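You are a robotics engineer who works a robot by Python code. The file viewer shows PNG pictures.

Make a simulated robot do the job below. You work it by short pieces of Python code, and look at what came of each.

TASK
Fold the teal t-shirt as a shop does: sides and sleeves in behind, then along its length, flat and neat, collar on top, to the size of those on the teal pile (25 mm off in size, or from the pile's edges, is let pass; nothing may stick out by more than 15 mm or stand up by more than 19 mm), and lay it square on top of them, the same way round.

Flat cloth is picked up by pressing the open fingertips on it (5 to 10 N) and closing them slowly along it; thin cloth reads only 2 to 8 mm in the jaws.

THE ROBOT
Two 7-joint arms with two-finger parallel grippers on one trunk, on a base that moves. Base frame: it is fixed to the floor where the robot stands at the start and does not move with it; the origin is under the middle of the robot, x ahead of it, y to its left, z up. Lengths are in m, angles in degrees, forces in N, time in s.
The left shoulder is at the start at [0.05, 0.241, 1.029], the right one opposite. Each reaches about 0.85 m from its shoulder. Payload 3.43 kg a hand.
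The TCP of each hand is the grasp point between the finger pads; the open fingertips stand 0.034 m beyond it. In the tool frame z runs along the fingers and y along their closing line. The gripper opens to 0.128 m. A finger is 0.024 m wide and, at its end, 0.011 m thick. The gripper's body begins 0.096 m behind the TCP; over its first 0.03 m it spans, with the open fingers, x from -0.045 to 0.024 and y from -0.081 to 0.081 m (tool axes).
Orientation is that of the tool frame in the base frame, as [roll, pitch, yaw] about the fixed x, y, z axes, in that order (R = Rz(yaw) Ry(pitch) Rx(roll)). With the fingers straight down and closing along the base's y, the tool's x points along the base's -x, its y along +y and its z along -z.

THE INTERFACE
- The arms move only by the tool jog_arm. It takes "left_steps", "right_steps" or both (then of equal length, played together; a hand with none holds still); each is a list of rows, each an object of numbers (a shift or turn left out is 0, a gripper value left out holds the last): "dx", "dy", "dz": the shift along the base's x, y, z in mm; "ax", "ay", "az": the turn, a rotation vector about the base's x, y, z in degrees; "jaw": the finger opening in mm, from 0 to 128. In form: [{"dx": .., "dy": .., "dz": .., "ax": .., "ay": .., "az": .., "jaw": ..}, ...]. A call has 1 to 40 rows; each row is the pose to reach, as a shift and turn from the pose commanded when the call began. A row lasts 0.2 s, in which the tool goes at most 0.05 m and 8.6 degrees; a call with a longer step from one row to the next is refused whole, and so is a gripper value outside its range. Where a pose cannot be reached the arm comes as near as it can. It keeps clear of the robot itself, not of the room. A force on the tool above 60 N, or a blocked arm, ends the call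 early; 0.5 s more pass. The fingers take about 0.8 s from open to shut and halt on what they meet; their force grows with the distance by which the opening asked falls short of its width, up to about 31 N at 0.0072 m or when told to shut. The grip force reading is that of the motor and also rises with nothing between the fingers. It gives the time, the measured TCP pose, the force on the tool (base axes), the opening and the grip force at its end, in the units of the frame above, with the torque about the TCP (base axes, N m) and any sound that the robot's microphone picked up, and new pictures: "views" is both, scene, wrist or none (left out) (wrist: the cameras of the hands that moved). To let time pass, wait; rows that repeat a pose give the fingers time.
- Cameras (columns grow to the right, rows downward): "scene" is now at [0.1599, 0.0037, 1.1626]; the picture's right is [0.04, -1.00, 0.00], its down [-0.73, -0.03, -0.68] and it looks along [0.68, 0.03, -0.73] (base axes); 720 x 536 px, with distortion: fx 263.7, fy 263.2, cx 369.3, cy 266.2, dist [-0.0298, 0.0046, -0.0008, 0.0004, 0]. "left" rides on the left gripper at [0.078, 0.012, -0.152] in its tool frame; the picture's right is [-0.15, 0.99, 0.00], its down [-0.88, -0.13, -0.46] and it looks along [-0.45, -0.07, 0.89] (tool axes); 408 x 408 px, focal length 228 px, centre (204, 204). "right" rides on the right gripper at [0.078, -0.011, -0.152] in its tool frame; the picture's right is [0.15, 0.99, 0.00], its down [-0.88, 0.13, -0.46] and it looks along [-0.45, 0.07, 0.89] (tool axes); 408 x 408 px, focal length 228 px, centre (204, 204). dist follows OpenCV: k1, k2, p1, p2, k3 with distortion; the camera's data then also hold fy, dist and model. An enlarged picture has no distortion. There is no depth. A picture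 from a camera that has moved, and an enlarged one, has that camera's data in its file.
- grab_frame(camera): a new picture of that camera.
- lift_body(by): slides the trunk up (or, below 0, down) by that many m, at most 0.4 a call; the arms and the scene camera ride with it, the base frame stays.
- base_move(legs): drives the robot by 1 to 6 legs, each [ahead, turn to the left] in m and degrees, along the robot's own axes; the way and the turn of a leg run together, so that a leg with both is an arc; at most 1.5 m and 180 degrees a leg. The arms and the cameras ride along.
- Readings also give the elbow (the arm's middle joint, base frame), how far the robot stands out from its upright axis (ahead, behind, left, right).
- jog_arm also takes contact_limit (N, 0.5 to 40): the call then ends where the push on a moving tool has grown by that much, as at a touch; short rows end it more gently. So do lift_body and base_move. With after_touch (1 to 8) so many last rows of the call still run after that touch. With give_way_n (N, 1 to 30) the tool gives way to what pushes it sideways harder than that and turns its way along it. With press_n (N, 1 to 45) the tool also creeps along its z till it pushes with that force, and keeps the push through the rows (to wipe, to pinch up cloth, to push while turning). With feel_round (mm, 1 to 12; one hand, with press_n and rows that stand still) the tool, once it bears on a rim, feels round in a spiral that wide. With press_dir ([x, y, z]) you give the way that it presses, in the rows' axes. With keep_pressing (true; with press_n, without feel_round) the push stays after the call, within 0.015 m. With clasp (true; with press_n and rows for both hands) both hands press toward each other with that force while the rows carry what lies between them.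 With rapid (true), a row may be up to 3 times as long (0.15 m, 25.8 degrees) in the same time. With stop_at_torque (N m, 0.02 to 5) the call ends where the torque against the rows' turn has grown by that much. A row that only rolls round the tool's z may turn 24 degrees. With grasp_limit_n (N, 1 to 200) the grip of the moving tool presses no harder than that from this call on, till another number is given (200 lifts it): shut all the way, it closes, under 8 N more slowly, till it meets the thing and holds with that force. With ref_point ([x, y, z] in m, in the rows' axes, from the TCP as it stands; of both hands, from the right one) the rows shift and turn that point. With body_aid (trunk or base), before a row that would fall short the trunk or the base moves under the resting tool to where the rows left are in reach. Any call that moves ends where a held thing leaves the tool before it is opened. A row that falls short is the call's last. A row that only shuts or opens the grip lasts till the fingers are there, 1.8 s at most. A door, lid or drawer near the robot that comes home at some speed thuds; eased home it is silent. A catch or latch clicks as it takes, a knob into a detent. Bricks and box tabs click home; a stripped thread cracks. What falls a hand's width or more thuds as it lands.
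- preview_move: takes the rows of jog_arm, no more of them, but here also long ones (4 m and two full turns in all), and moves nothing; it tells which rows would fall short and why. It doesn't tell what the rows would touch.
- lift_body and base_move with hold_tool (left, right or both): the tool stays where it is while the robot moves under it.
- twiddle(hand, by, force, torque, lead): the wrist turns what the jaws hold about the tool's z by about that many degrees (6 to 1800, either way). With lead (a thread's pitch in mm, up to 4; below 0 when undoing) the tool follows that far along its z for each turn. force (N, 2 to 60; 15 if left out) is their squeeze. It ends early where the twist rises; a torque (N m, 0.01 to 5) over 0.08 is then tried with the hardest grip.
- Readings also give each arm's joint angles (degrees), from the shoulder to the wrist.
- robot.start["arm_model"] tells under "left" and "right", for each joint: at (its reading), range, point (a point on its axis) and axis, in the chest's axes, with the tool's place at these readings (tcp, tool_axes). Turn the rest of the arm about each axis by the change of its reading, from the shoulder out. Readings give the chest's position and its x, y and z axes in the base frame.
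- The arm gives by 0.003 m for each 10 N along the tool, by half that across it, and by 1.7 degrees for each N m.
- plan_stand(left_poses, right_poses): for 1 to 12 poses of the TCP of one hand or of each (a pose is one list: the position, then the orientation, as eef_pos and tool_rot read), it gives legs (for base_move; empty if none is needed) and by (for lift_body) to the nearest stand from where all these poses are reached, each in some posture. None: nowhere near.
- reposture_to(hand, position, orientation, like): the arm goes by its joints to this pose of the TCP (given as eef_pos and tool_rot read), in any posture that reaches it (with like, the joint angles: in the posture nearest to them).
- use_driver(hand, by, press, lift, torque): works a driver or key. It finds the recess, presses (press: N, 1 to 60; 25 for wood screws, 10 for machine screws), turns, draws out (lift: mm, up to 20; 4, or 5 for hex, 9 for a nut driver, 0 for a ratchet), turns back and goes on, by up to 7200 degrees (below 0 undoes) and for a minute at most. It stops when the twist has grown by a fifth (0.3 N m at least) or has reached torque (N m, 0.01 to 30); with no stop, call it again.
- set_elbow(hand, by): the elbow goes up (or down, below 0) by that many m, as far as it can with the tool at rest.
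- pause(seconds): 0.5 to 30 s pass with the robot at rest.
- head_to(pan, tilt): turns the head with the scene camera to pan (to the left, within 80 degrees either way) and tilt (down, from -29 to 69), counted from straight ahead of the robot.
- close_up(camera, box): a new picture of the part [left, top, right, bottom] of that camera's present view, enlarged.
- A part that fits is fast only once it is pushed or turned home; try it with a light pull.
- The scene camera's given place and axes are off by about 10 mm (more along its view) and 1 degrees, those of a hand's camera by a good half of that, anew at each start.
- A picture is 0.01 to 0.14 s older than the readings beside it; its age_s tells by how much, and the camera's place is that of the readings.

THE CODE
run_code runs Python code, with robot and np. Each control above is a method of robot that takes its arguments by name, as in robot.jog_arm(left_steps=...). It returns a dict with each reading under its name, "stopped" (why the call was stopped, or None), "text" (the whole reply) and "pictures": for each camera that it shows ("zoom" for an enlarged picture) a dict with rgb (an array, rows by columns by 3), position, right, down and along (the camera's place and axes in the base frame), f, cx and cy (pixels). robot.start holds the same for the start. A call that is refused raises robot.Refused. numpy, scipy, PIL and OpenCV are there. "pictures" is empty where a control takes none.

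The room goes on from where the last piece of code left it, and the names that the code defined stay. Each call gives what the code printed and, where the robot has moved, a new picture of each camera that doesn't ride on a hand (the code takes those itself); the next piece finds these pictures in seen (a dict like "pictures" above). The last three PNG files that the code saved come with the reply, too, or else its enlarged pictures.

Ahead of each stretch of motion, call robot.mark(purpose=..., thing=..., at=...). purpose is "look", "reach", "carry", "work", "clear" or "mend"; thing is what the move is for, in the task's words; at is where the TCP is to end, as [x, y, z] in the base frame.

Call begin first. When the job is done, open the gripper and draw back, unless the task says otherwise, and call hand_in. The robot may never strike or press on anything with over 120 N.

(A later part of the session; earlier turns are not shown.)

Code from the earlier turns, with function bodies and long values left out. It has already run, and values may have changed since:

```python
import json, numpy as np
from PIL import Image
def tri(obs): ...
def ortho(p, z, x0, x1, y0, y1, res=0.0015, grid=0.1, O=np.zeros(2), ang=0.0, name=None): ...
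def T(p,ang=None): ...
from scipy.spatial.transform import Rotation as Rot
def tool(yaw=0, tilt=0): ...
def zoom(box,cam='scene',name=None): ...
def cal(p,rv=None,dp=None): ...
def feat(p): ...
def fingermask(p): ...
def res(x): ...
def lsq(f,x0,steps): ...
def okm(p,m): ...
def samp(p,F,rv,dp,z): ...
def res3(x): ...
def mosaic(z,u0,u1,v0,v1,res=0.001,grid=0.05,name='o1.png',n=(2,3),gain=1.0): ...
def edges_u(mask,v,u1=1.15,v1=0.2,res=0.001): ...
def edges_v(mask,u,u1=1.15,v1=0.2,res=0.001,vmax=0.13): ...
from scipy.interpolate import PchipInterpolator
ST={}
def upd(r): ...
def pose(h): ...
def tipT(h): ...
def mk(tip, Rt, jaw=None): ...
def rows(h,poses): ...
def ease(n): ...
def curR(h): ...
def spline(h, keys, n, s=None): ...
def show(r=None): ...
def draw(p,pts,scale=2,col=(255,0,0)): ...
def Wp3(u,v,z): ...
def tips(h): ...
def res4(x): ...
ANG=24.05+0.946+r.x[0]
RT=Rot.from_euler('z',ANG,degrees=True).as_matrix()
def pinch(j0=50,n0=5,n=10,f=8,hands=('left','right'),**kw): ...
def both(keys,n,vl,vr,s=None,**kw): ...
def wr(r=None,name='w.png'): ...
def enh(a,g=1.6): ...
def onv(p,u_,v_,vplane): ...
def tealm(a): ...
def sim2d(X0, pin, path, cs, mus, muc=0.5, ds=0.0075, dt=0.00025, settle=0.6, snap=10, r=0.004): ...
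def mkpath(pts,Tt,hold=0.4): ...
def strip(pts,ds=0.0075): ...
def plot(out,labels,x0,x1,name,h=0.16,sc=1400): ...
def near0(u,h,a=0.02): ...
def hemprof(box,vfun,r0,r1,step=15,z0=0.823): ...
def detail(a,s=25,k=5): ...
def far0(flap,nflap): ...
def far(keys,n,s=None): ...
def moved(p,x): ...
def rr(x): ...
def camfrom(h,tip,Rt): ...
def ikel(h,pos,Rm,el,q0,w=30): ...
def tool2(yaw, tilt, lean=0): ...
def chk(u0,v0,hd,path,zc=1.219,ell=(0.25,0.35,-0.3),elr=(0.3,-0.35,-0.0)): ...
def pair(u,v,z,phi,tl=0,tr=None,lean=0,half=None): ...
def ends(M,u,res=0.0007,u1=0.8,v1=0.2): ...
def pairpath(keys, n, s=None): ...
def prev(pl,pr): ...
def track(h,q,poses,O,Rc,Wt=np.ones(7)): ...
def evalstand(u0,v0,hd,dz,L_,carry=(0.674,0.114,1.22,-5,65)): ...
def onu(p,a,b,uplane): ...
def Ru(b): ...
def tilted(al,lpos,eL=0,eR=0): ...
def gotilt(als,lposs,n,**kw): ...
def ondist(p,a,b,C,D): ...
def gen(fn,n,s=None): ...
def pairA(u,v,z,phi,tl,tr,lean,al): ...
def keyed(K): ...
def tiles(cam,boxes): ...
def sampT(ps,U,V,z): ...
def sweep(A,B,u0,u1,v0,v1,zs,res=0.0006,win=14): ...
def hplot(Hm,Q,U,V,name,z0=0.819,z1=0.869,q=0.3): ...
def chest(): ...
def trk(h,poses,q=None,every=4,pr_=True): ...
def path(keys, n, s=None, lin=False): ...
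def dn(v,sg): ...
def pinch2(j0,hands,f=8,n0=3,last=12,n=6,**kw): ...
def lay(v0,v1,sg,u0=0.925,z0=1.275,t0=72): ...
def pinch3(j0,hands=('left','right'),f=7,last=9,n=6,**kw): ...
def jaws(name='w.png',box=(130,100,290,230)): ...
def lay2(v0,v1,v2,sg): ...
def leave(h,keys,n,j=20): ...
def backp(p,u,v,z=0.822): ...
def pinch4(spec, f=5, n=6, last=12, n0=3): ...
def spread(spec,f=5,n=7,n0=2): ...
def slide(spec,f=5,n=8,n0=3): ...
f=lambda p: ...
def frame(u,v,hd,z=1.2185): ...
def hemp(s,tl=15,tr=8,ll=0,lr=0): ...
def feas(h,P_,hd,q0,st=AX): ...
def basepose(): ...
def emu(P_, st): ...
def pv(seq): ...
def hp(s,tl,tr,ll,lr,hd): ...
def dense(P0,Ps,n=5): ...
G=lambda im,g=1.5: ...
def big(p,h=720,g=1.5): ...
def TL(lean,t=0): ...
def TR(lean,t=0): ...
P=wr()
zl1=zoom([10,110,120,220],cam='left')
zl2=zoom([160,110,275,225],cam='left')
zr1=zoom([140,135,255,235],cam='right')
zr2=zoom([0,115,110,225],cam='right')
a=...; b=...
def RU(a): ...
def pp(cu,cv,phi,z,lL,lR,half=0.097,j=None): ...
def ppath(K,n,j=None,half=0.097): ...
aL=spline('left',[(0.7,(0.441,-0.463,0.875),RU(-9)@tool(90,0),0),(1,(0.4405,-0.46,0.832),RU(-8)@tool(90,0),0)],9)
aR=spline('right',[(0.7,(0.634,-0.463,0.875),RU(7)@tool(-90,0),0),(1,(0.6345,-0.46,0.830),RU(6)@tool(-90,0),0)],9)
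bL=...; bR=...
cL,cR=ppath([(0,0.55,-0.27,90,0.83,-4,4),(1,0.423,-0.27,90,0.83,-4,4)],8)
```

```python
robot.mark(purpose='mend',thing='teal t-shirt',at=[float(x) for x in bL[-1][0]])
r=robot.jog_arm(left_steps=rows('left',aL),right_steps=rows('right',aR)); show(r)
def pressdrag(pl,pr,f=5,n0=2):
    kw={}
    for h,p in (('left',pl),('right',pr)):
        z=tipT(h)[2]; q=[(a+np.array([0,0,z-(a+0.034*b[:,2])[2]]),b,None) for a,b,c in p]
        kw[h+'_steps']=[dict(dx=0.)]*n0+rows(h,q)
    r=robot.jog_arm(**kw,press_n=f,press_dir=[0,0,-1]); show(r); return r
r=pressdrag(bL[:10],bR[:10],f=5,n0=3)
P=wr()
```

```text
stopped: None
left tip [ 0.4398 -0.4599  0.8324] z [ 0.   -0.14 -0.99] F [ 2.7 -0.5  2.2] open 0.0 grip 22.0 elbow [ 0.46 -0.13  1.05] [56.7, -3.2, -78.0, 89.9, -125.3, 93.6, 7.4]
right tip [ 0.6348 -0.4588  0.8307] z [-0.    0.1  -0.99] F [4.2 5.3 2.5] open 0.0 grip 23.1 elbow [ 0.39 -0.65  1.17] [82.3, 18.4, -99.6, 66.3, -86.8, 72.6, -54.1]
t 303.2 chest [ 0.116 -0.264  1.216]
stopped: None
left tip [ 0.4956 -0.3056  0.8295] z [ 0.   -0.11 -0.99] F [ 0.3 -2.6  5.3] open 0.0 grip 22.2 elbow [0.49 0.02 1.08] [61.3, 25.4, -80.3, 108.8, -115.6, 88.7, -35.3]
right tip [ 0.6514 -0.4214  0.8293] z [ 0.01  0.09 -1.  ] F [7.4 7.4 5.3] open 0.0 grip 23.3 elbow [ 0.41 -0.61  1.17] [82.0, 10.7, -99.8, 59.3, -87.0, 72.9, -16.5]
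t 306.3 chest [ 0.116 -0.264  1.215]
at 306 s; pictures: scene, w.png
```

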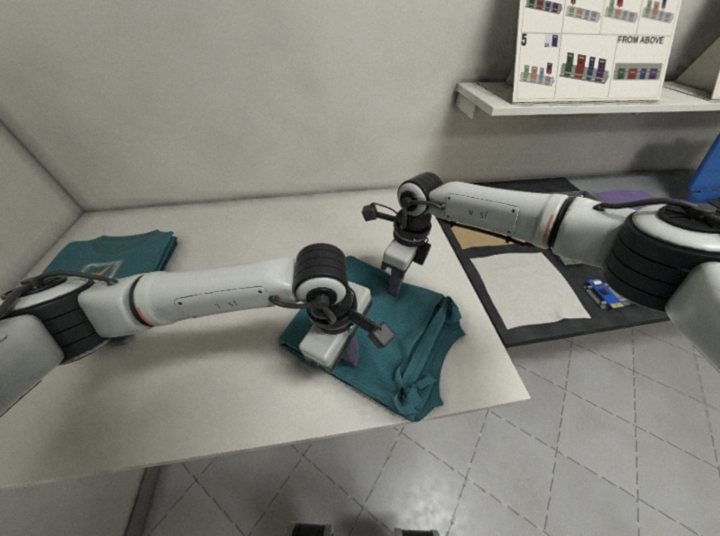

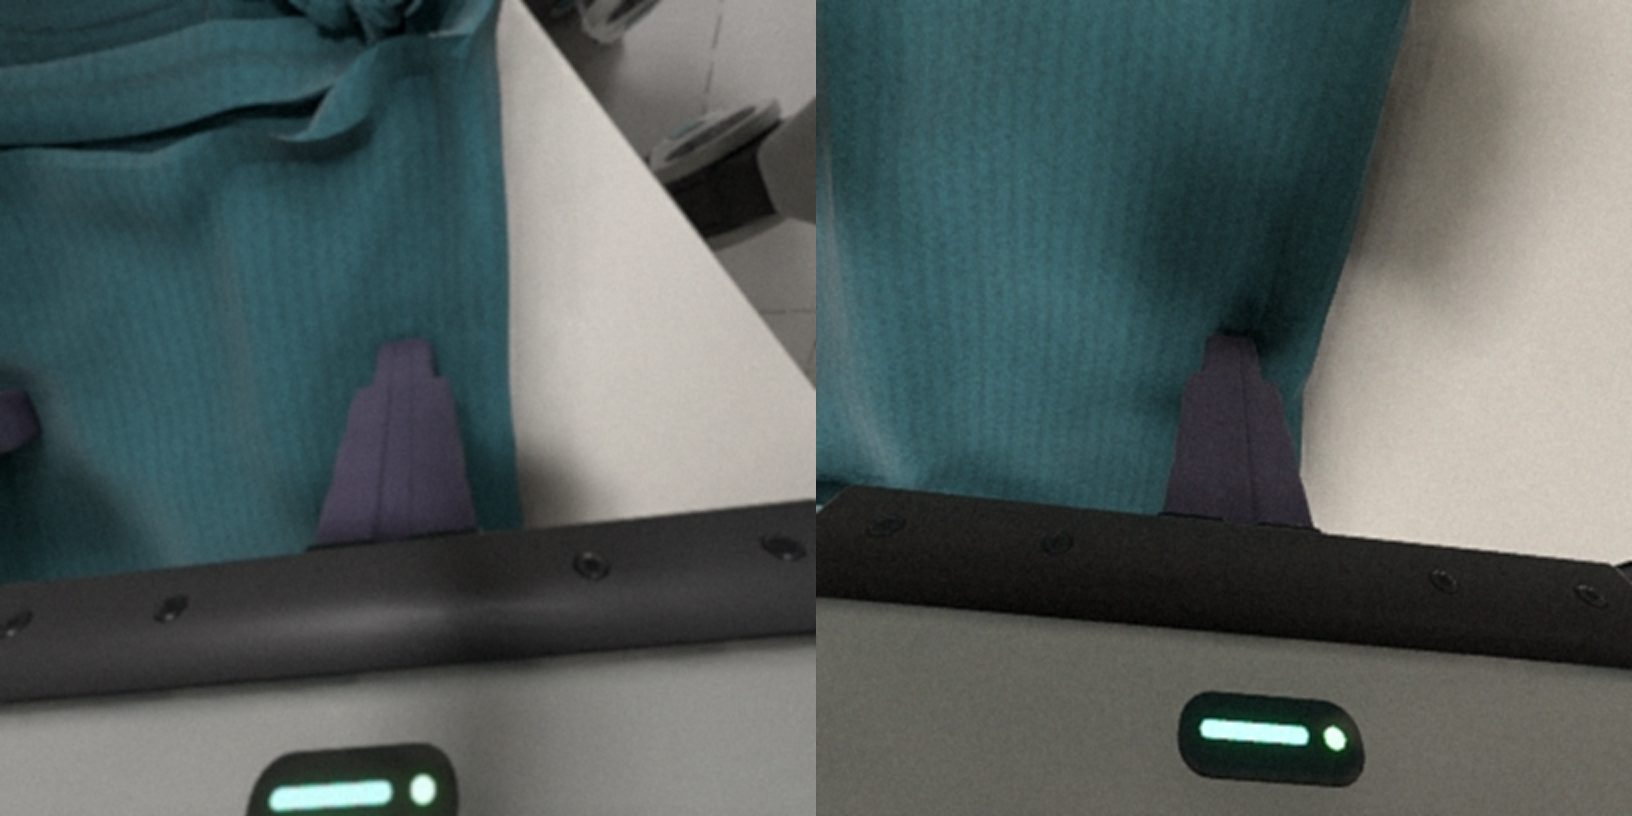

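```python
show()
if abs(tipT('left')[1]+0.3056)<0.01:
    r=pressdrag(bL[10:],bR[10:],f=5,n0=0)
raw=mosaic(0.835,0.33,0.76,-0.48,-0.06,res=0.0005,gain=1.5,n=(2,2),grid=0.05); P=wr()
```

```text
left tip [ 0.4956 -0.3056  0.8295] z [ 0.   -0.11 -0.99] F [ 0.3 -2.6  5.3] open 0.0 grip 22.2 elbow [0.49 0.02 1.08] [61.3, 25.4, -80.3, 108.8, -115.6, 88.7, -35.3]
right tip [ 0.6514 -0.4214  0.8293] z [ 0.01  0.09 -1.  ] F [7.4 7.4 5.3] open 0.0 grip 23.3 elbow [ 0.41 -0.61  1.17] [82.0, 10.7, -99.8, 59.3, -87.0, 72.9, -16.5]
t 306.3 chest [ 0.116 -0.264  1.215]
stopped: None
left tip [ 0.5507 -0.1731  0.8289] z [ 0.   -0.07 -1.  ] F [-0.9 -1.5  4.6] open 0.0 grip 22.9 elbow [0.46 0.13 1.13] [66.3, 47.3, -83.4, 111.6, -107.9, 81.8, -104.3]
right tip [ 0.5504 -0.3663  0.8293] z [-0.    0.07 -1.  ] F [9.  9.5 5.1] open 0.0 grip 22.9 elbow [ 0.4  -0.63  1.18] [83.7, 15.3, -103.1, 87.8, -93.6, 71.6, 61.8]
t 309.5 chest [ 0.116 -0.264  1.215]
at 310 s; pictures: scene, o1.png, w.png
```

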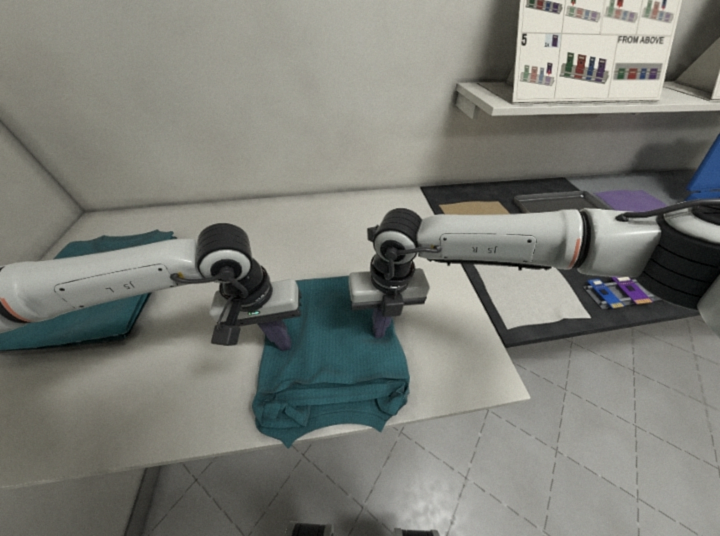

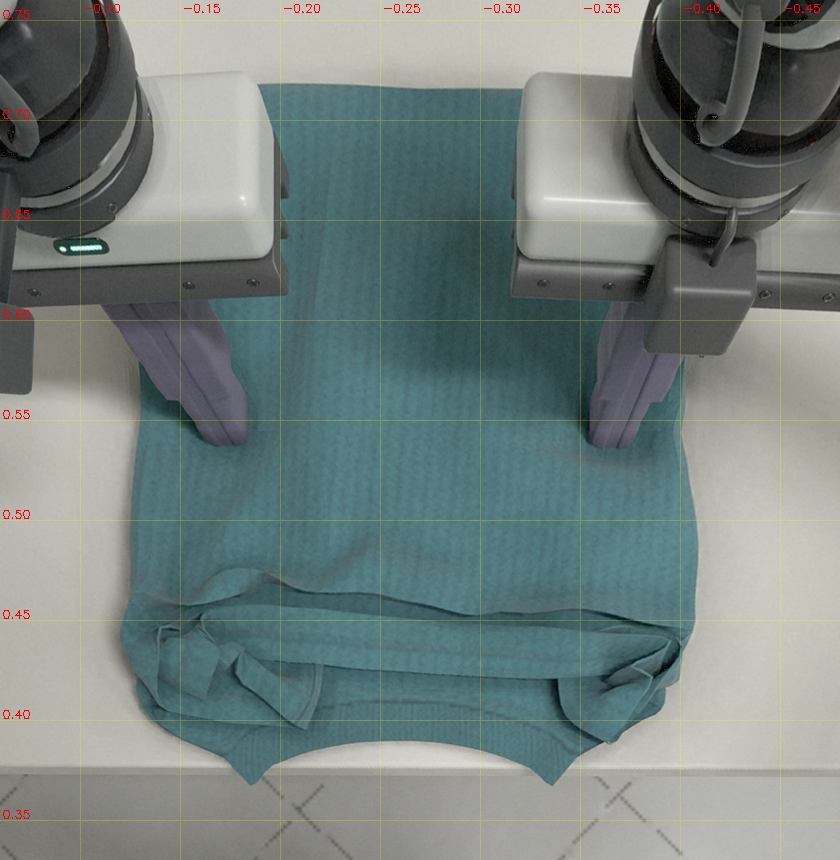

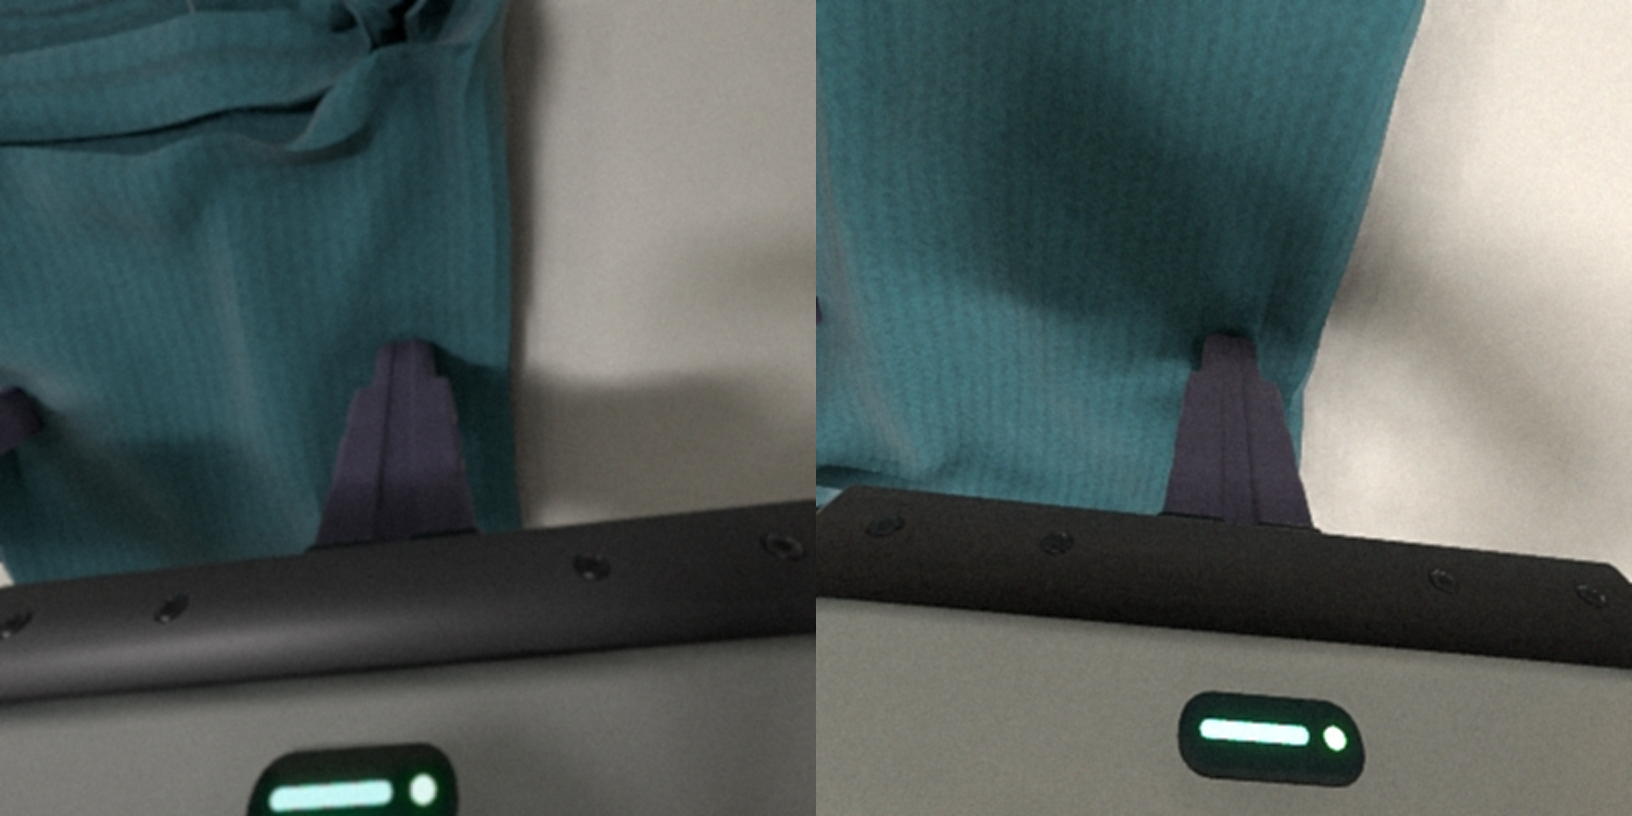

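```python
cL,cR=ppath([(0,0.55,-0.27,90,0.83,-4,4),(1,0.415,-0.27,90,0.83,-4,4)],12)
if prev(cL,cR):
    robot.mark(purpose='mend',thing='teal t-shirt, hem',at=[float(x) for x in cL[-1][0]])
    r=pressdrag(cL,cR,f=5,n0=0)
z1=cal(zoom([230,370,450,535])); Image.fromarray(G(z1['rgb'])).save('z1.png'); P=wr()
```

```text
every row is in reach
max step 0.014 0.0
stopped: None
left tip [ 0.4173 -0.172   0.829 ] z [ 0.01 -0.07 -1.  ] F [2.5 0.7 6.2] open 0.0 grip 22.1 elbow [0.44 0.15 1.11] [59.9, 50.2, -87.7, 137.0, -119.2, 86.0, -81.8]
right tip [ 0.4159 -0.3666  0.8291] z [ 0.    0.07 -1.  ] F [ 8.  10.   5.8] open 0.0 grip 23.1 elbow [ 0.38 -0.67  1.18] [83.2, 23.9, -106.9, 119.1, -105.2, 72.0, 86.3]
t 312.5 chest [ 0.116 -0.264  1.215]
at 313 s; pictures: scene, z1.png, w.png
```

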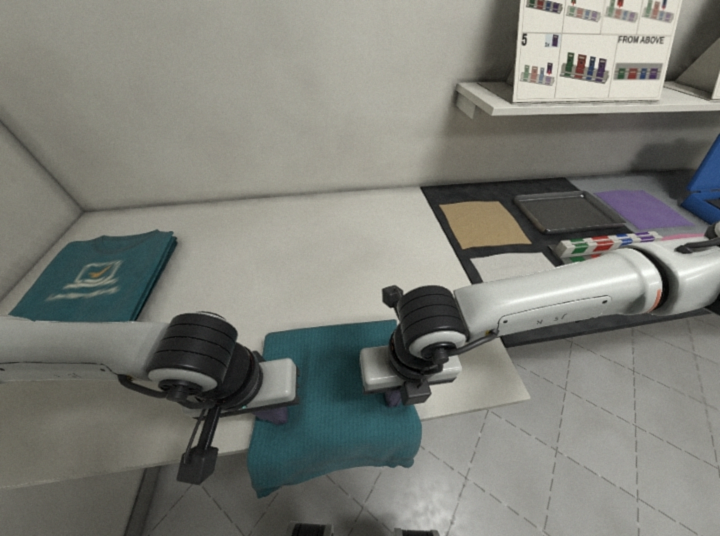

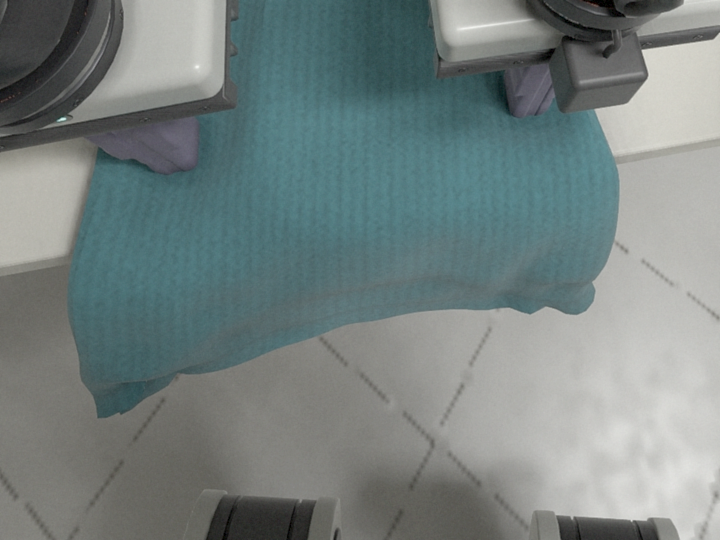

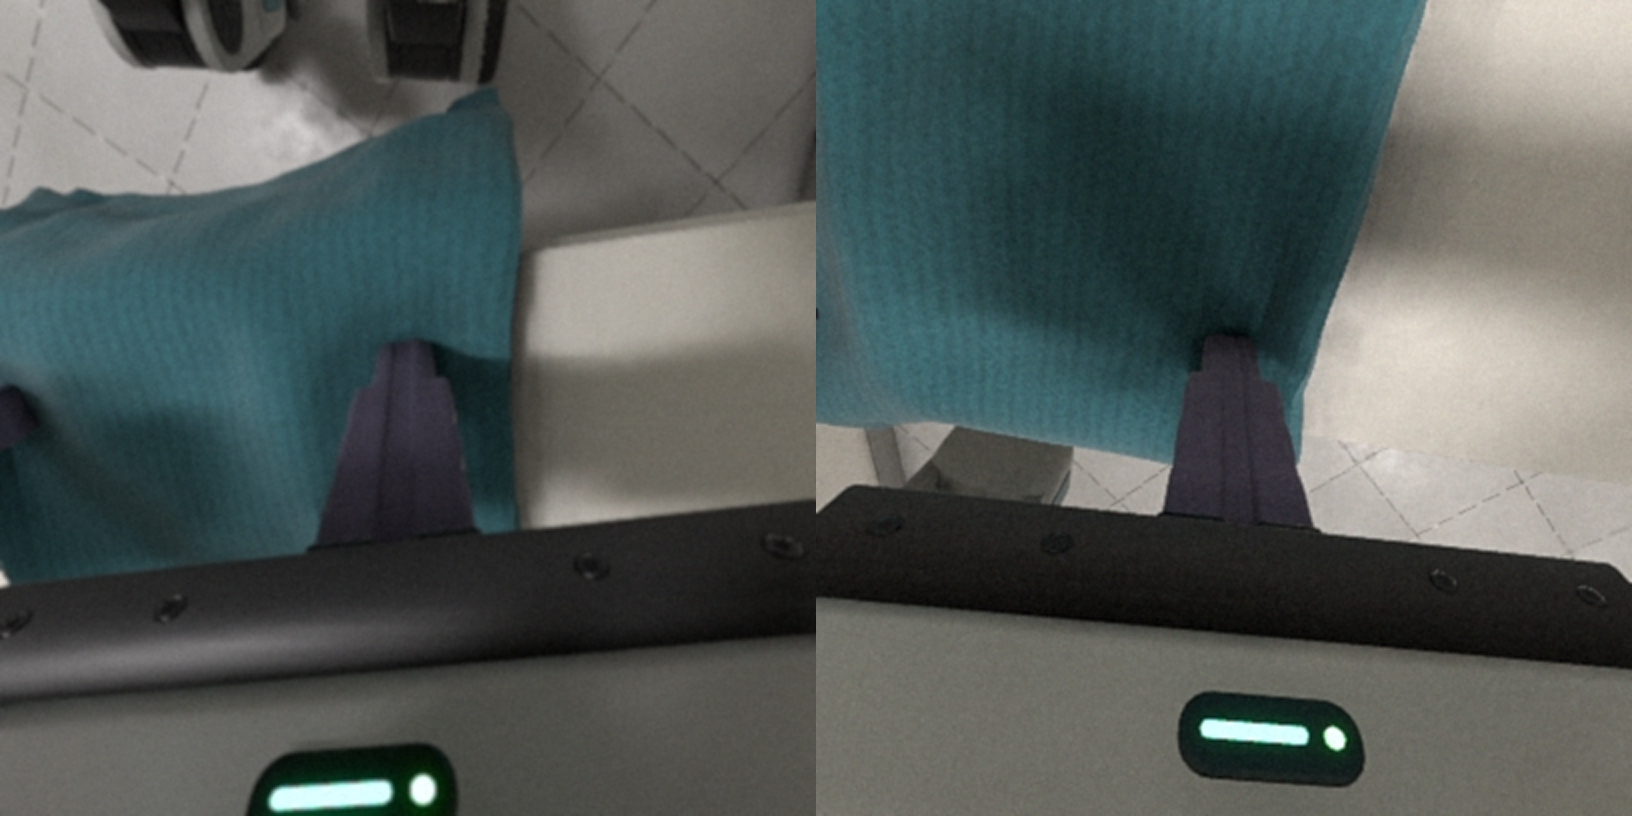

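```python
dL,dR=ppath([(0,0.4165,-0.2695,90,0.83,-4,4),(1,0.605,-0.2695,90,0.83,-4,4)],15)
if prev(dL,dR):
    r=pressdrag(dL,dR,f=5,n0=0)
raw=mosaic(0.835,0.38,0.82,-0.48,-0.06,res=0.0005,gain=1.5,n=(2,2),grid=0.05)
z1=cal(zoom([235,325,425,435])); Image.fromarray(G(z1['rgb'])).save('z1.png'); P=wr()
```

```text
every row is in reach
max step 0.016 0.0
stopped: None
left tip [ 0.6017 -0.1726  0.829 ] z [-0.01 -0.07 -1.  ] F [-1.2 -0.3  3.3] open 0.0 grip 22.7 elbow [0.47 0.11 1.13] [67.4, 43.6, -81.4, 99.5, -105.2, 82.3, -113.7]
right tip [ 0.6027 -0.3672  0.8291] z [-0.01  0.07 -1.  ] F [4.1 9.3 5.2] open 0.0 grip 23.5 elbow [ 0.41 -0.6   1.17] [81.7, 9.7, -99.8, 72.0, -91.7, 74.0, 51.2]
t 317.3 chest [ 0.115 -0.264  1.215]
at 317 s; pictures: scene, o1.png, z1.png, w.png
```

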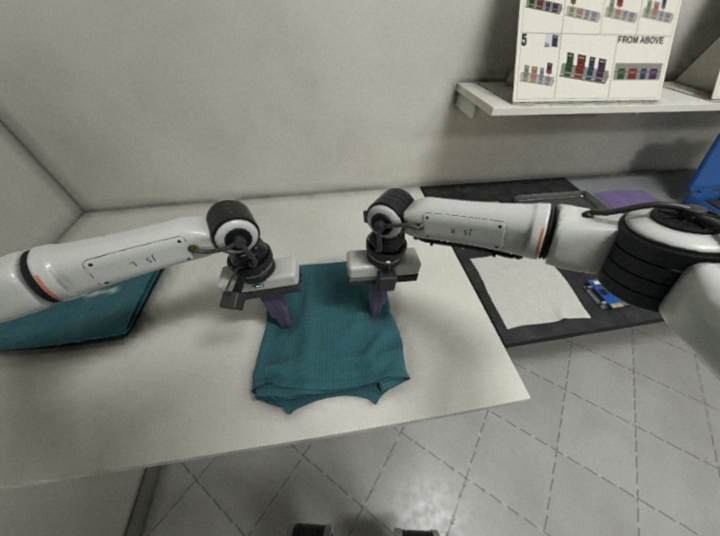

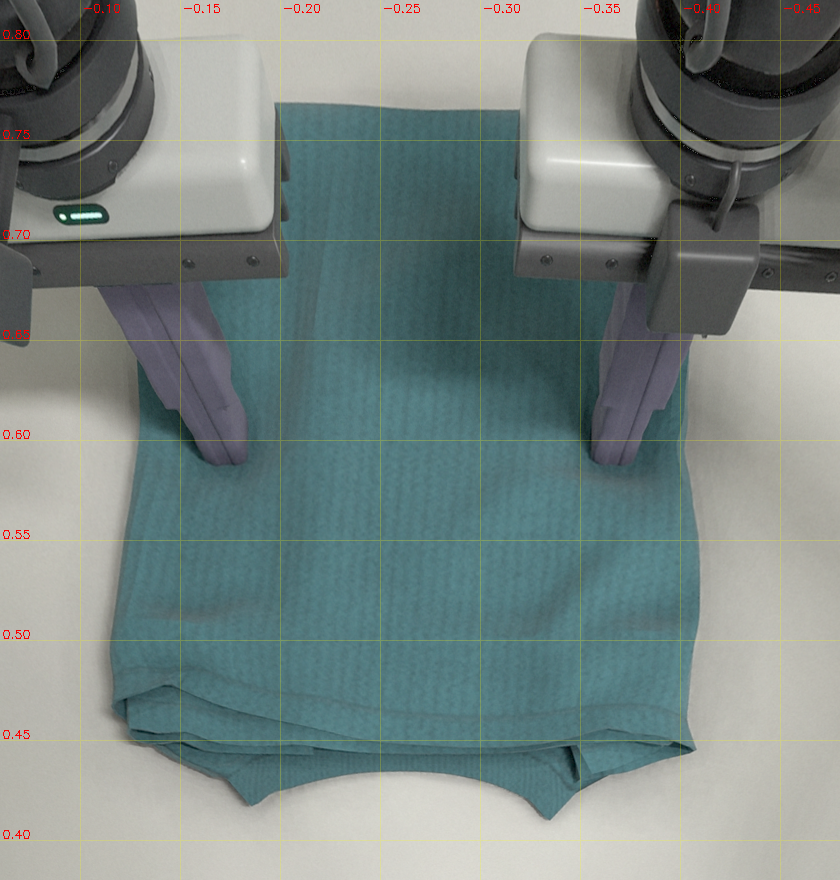

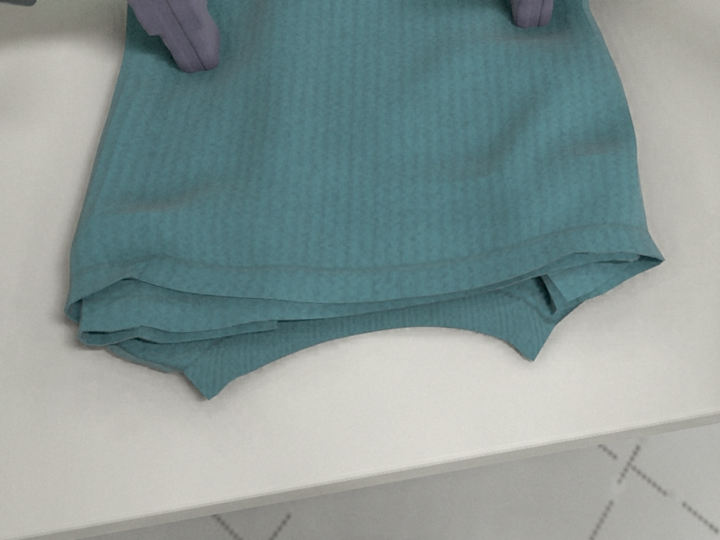

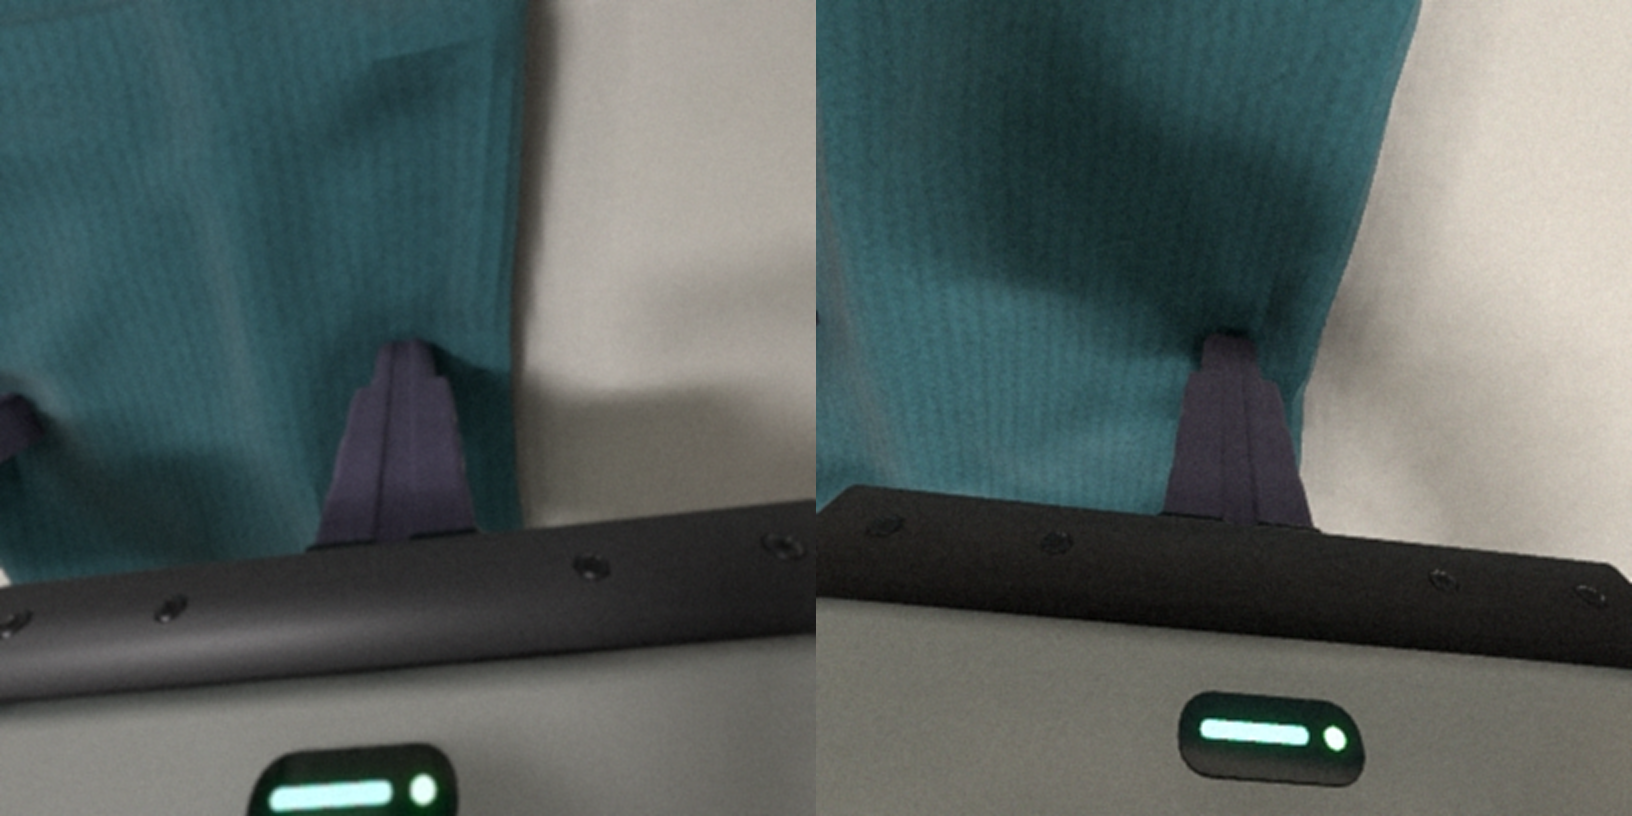

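```python
eL,eR=ppath([(0,0.6022,-0.27,90,0.83,-4,4),(1,0.588,-0.028,90,0.83,-2,15)],16)
if prev(eL,eR):
    robot.mark(purpose='carry',thing='teal t-shirt',at=[float(x) for x in eL[-1][0]])
    r=pressdrag(eL,eR,f=5,n0=0)
raw=mosaic(0.835,0.36,0.80,-0.22,0.22,res=0.0005,gain=1.5,n=(2,2),grid=0.05)
```

```text
right hand would fall short: row 14, 15, 16 (row 14: the arm would meet the robot's body; short by 0.011 m and 1.0 degrees; no clear posture reaches the last pose from here; it does with the base 0.1 m ahead and 0.0 to the left and the trunk moved by -0.15; it does with the tool turned by [14.0, -5.0, -3.0] degrees about the base axes; with body_aid the robot looks for a place from which the rows are in reach)
max step 0.019 0.9
at 317 s; pictures: scene, o1.png
```

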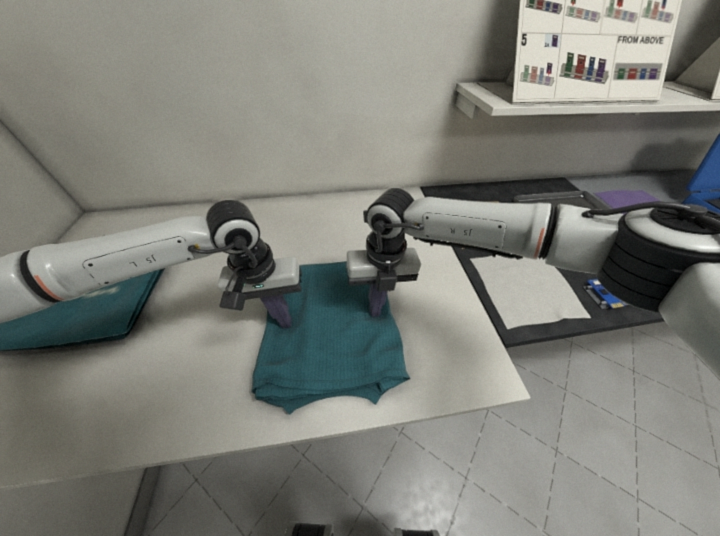

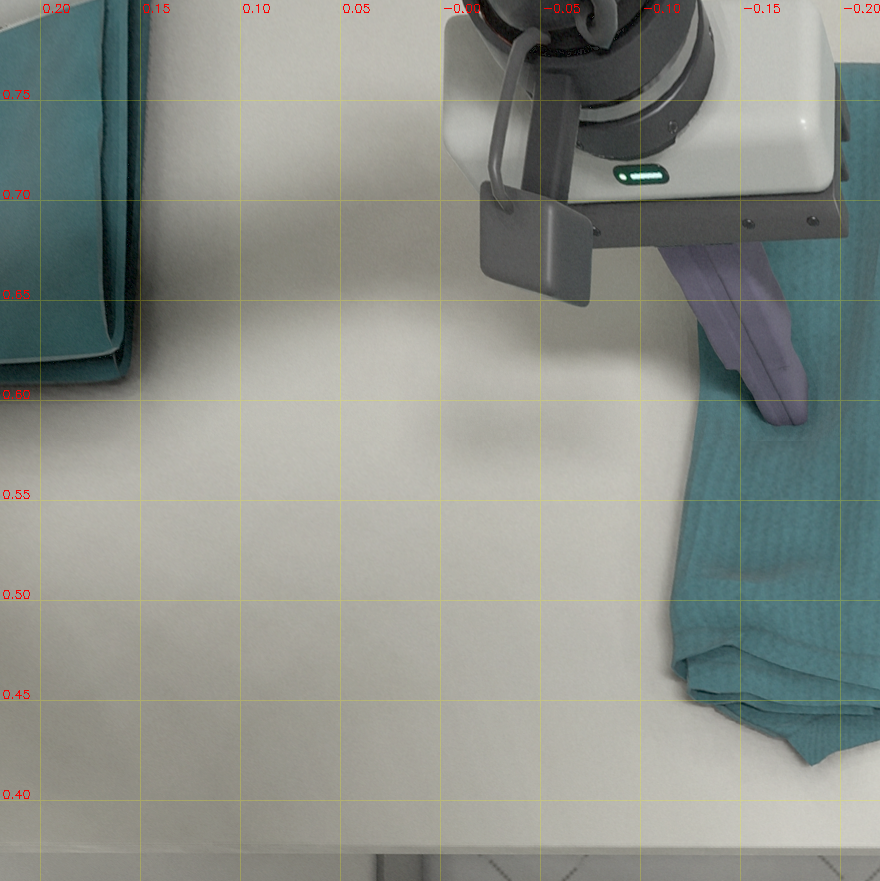

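```python
eL,eR=ppath([(0,0.6022,-0.27,90,0.83,-4,4),(1,0.590,-0.045,90,0.83,-2,20)],16)
if prev(eL,eR):
    robot.mark(purpose='carry',thing='teal t-shirt',at=[float(x) for x in eL[-1][0]])
    r=pressdrag(eL,eR,f=5,n0=0)
raw=mosaic(0.835,0.36,0.80,-0.22,0.22,res=0.0005,gain=1.5,n=(2,2),grid=0.05)
```

```text
every row is in reach
max step 0.017 1.2
stopped: None
left tip [0.5915 0.0506 0.8289] z [ 0.01 -0.04 -1.  ] F [ 1.5 -2.   5.7] open 0.0 grip 22.6 elbow [0.36 0.23 1.17] [61.8, 75.8, -78.7, 103.9, -98.9, 74.4, -139.8]
right tip [ 0.5913 -0.1434  0.8317] z [-0.    0.34 -0.94] F [7.4 8.7 5.7] open 0.0 grip 22.8 elbow [ 0.41 -0.47  1.14] [74.6, -14.5, -93.9, 52.5, -89.9, 64.7, 53.5]
t 321.0 chest [ 0.116 -0.265  1.215]
at 321 s; pictures: scene, o1.png
```

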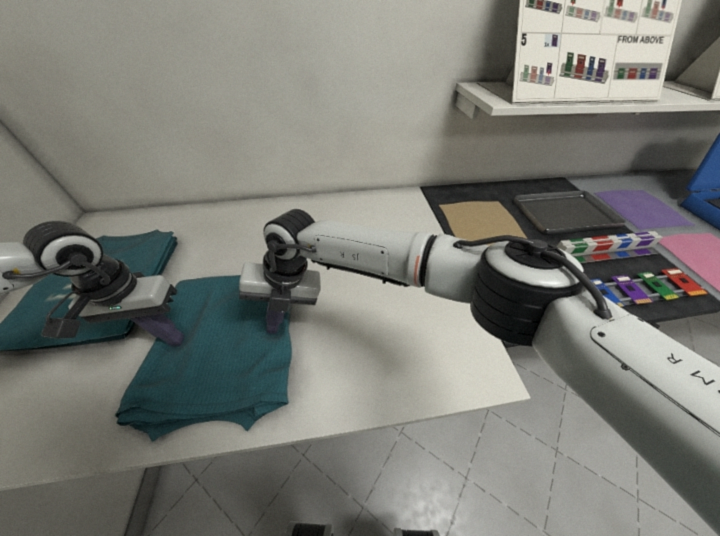

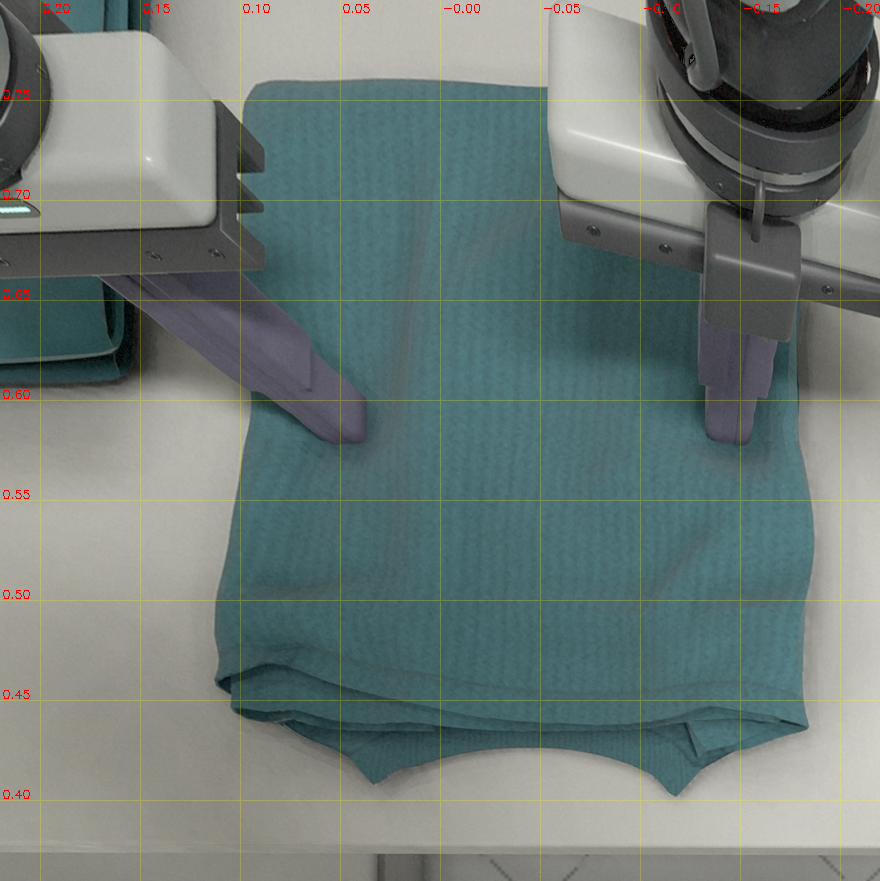

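```python
SB=(-0.01,-0.124,20); SC=(0.205,-0.046,20)
def RV(a): return Rot.from_euler('y',-a,degrees=True).as_matrix()
def gp(u,vc,z,half,yaw,tauL,tauR,th,j=None):
    return mk((u,vc+half,z),RV(th)@RU(-tauL)@tool(yaw,0),j),mk((u,vc-half,z),RV(th)@RU(tauR)@tool(-yaw,0),j)
def gpath(K,n,j=None,s=None):
    K=np.array(K,float); pc=PchipInterpolator(K[:,0],K[:,1:]); o=[gp(*pc(t),j=j) for t in (ease(n) if s is None else s)]
    return [a for a,b in o],[b for a,b in o]
vc=-0.037
seqk=[((0.468,vc,0.93,0.115,0,7,7,0),SB),((0.468,vc,0.826,0.115,0,7,7,0),SB),((0.468,vc,0.826,0.095,0,14,14,0),SB),((0.32,vc,0.865,0.094,10,20,20,0),SB),
      ((0.35,vc,0.888,0.087,50,34,34,0),SB),((0.385,vc,0.90,0.084,90,38,38,0),SB),((0.43,vc,0.902,0.087,135,32,32,4),SB),((0.48,vc,0.90,0.092,170,22,22,10),SB),((0.58,vc,0.895,0.094,180,14,16,18),SB),
      ((0.58,vc,0.895,0.094,180,14,16,8),SC),((0.75,vc,0.895,0.094,180,12,16,20),SC),((0.90,vc,0.87,0.094,180,10,16,36),SC)]
seq=[gp(*k)+(st,) for k,st in seqk]
# first row: unwind the right hand by way of yaw -90
mid=(mk((0.60,-0.15,0.93),tool(-15,0)),mk((0.55,-0.36,0.93),tool(-105,0)),basepose())
pl,pr=pv([mid]+seq)
def trk2(h,P_,sts,q=None):
    q=ST[h+'_joint angles'] if q is None else q; o=track(h,q,dense(pose(h),P_,6),np.array(ST['chest position']),np.array(ST['chest axes']).T)[5::6]
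    u0,v0,h0=basepose()
    for x,st in zip(o,sts):
        el=Rot.from_euler('z',st[2]-h0,degrees=True).apply(x[1]-[u0,v0,0])+[st[0],st[1],0]; print(' ',h,x[0].round(0),el.round(2),round(x[2],4))
    return o[-1][0]
sts=[basepose()]+[s_[2] for s_ in seq]
qL=trk2('left',pl,sts); qR=trk2('right',pr,sts)
```

```text
right hand would fall short: row 11 (row 11: joint 4 at its end (1 is at the shoulder); short by 0.005 m and 0.0 degrees; another posture of the arm reaches the last pose; with body_aid the robot looks for a place from which the rows are in reach)
  left [  77.   46.  -76.  105.  -98.   97. -126.] [0.47 0.12 1.17] 0.0
  left [  80.   14.  -77.   73.  -97.   93. -142.] [0.22 0.28 1.17] 0.0
  left [  71.   12.  -82.   68. -103.   83. -146.] [0.21 0.26 1.12] 0.0
  left [  69.   13.  -79.   67.  -99.   80. -149.] [0.21 0.27 1.11] 0.0
  left [  62.   38.  -75.  111.  -98.   80. -122.] [0.11 0.36 1.1 ] 0.0
  left [ 59.  39. -68. 101. -85.  75. -96.] [0.1  0.37 1.09] 0.0
  left [ 61.  35. -68.  92. -80.  76. -62.] [0.12 0.35 1.09] 0.0
  left [ 67.  29. -71.  86. -85.  75. -16.] [0.15 0.34 1.11] 0.0
  left [ 72.  23. -76.  81. -95.  74.  22.] [0.18 0.31 1.13] 0.0
  left [  76.    9.  -78.   59. -103.   69.   26.] [0.23 0.25 1.14] 0.0
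  left [  72.   22.  -82.  109. -107.   80.   64.] [0.4  0.39 1.13] 0.0
  left [  75.    8.  -82.   77. -112.   70.   46.] [0.44 0.32 1.14] 0.0
  left [  73.  -13.  -82.   32. -116.   46.   25.] [0.47 0.21 1.13] 0.0
  right [ 91.  13. -95.  90. -89.  86. -10.] [ 0.41 -0.62  1.22] 0.0
  right [  91.   51.  -94.  111.  -90.   80. -100.] [ 0.4  -0.48  1.22] 0.0
  right [  80.   49. -100.  106. -100.   68. -101.] [ 0.4  -0.47  1.17] 0.0
  right [  78.   51.  -99.  107. -100.   62. -103.] [ 0.39 -0.48  1.17] 0.0
  right [  75.   60.  -99.  140. -116.   62.  -66.] [ 0.37 -0.52  1.17] 0.0
  right [  70.   72.  -94.  137. -109.   45.  -43.] [ 0.32 -0.57  1.17] 0.0
  right [ 69.  74. -91. 131. -99.  42. -15.] [ 0.31 -0.57  1.18] 0.0
  right [  72.   69.  -88.  126. -100.   50.   31.] [ 0.33 -0.55  1.18] 0.0
  right [  75.   61.  -86.  120. -107.   62.   69.] [ 0.36 -0.52  1.17] 0.0
  right [  77.   52.  -87.  104. -112.   65.   73.] [ 0.39 -0.48  1.17] 0.0
  right [  67.   75.  -83.  142. -113.   69.   88.] [ 0.52 -0.5   1.18] 0.0107
  right [  69.   70.  -81.  120. -116.   63.   72.] [ 0.54 -0.48  1.17] 0.0
  right [  66.   60.  -83.   96. -130.   47.   65.] [ 0.57 -0.44  1.15] 0.0
at 321 s; pictures: scene
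```

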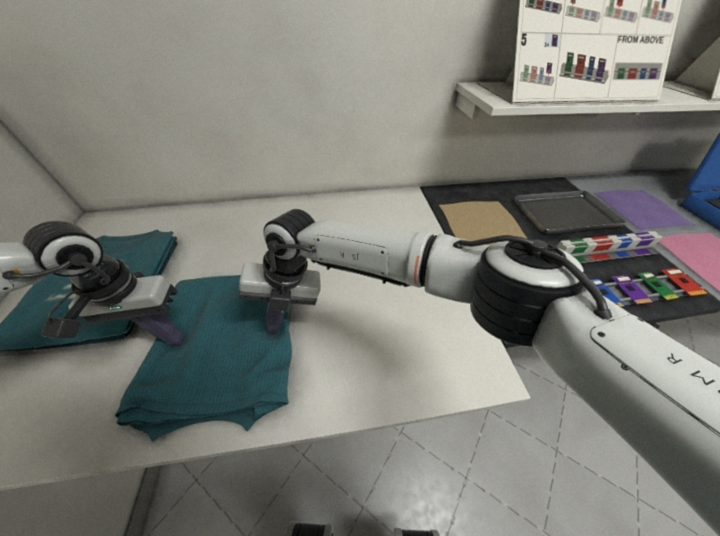

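```python
_=mosaic(0.83,0.33,1.05,-0.3,0.52,res=0.001,gain=1.4)
p=robot.grab_frame(camera='scene')['pictures']['scene']; Image.fromarray(p['rgb']).save('s.png')
```

```text
at 321 s; pictures: o1.png, s.png
```

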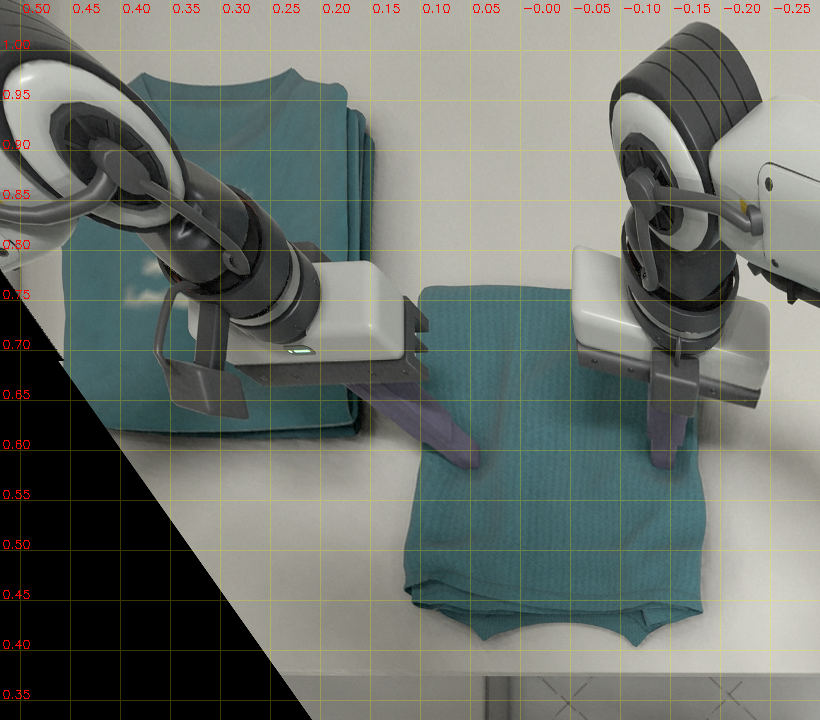

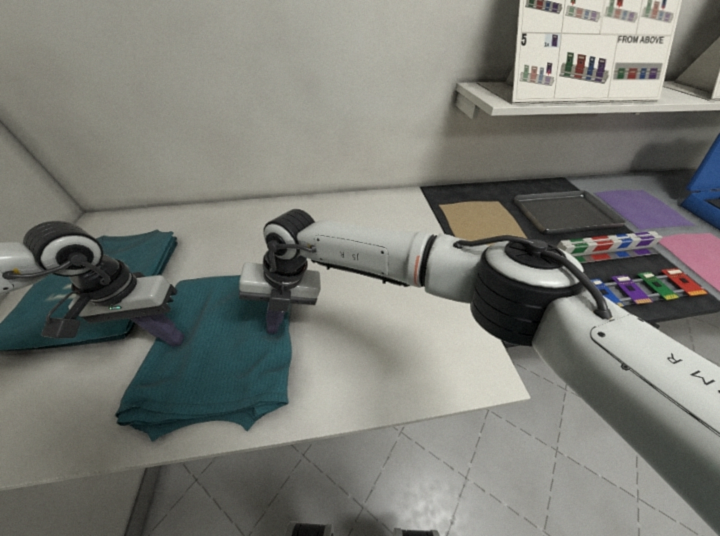

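```python
show()
print(ST['robot x, y, heading'],ST['stands out'],basepose())
A,B=gp(0.468,vc,0.93,0.115,0,7,7,0,j=55)
def topose(P_):
    p,Rb,j=P_; return T(p+0.034*Rb[:,2]),RT.T@Rb
eL,eR=topose(emu(A,SB)),topose(emu(B,SB)); print(eL[0],eR[0])
tL,tR=tipT('left'),tipT('right'); RL,RR=curR('left'),curR('right')
print(Rot.from_matrix(RR@tool(0,0).T).as_rotvec(degrees=True), Rot.from_matrix(eR[1]@tool(0,0).T).as_rotvec(degrees=True))
n=26
pl=spline('left',[(0.12,tL+[0,0,0.035],RL,0),(0.3,tL+[0,-0.04,0.085],RL,10),(1,eL[0],eL[1],55)],n)
pr=spline('right',[(0.12,tR+[0,0,0.035],RR,0),(0.3,tR+[-0.01,-0.05,0.085],RU(8)@tool(-150,0),10),(0.65,(0.55,-0.38,0.93),tool(-90,0),35),(1,eR[0],eR[1],55)],n)
print(prev(pl,pr))
print(min(np.linalg.norm(a[0]-b[0]) for a,b in zip(pl,pr)))
q1=trk('left',pl); q2=trk('right',pr)
```

```text
left tip [0.5915 0.0506 0.8289] z [ 0.01 -0.04 -1.  ] F [ 1.5 -2.   5.7] open 0.0 grip 22.6 elbow [0.36 0.23 1.17] [61.8, 75.8, -78.7, 103.9, -98.9, 74.4, -139.8]
right tip [ 0.5913 -0.1434  0.8317] z [-0.    0.34 -0.94] F [7.4 8.7 5.7] open 0.0 grip 22.8 elbow [ 0.41 -0.47  1.14] [74.6, -14.5, -93.9, 52.5, -89.9, 64.7, 53.5]
t 321.0 chest [ 0.116 -0.265  1.215]
[0.2168, -0.1918, 13.3] [0.55, 0.28, 0.6, 0.3] (np.float64(0.1154713223602027), np.float64(-0.26543521565984074), np.float64(-11.690939382740481))
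[ 0.62831684 -0.34466572  0.93      ] [ 0.50748931 -0.54037139  0.93      ]
[  0.28438477 -31.23529604 177.1427318 ] [  6.8205355   -1.93586448 -31.65110453]
every row is in reach
max step 0.028 8.3
True
0.2064136160814059
  left [  65.   77.  -77.  106.  -97.   79. -140.] [0.35 0.24 1.18] 0.0
  left [  70.   75.  -74.  109.  -94.   87. -134.] [0.37 0.23 1.19] 0.0
  left [  72.   66.  -73.  110.  -94.   90. -133.] [0.4  0.21 1.18] 0.0
  left [  75.   53.  -74.  106.  -95.   93. -132.] [0.45 0.15 1.17] 0.0
  left [  77.   36.  -76.   95.  -96.   93. -134.] [0.5  0.07 1.16] 0.0
  left [  79.   20.  -77.   80.  -96.   93. -139.] [ 0.52 -0.01  1.16] 0.0
  left [  80.   14.  -77.   73.  -97.   92. -142.] [ 0.52 -0.05  1.17] 0.0
  right [ 78. -14. -92.  56. -89.  67.  56.] [ 0.42 -0.48  1.15] 0.0
  right [ 86. -13. -92.  60. -87.  78.  36.] [ 0.42 -0.48  1.19] 0.0
  right [ 89.  -1. -93.  75. -87.  84.   8.] [ 0.42 -0.55  1.21] 0.0
  right [ 91.  16. -94.  91. -89.  86. -25.] [ 0.4  -0.64  1.22] 0.0
  right [ 91.  34. -94. 104. -91.  83. -59.] [ 0.35 -0.72  1.22] 0.0
  right [ 91.  47. -94. 110. -90.  81. -89.] [ 0.29 -0.77  1.22] 0.0
  right [  90.   51.  -94.  111.  -90.   80. -100.] [ 0.28 -0.78  1.21] 0.0
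at 321 s; pictures: scene
```

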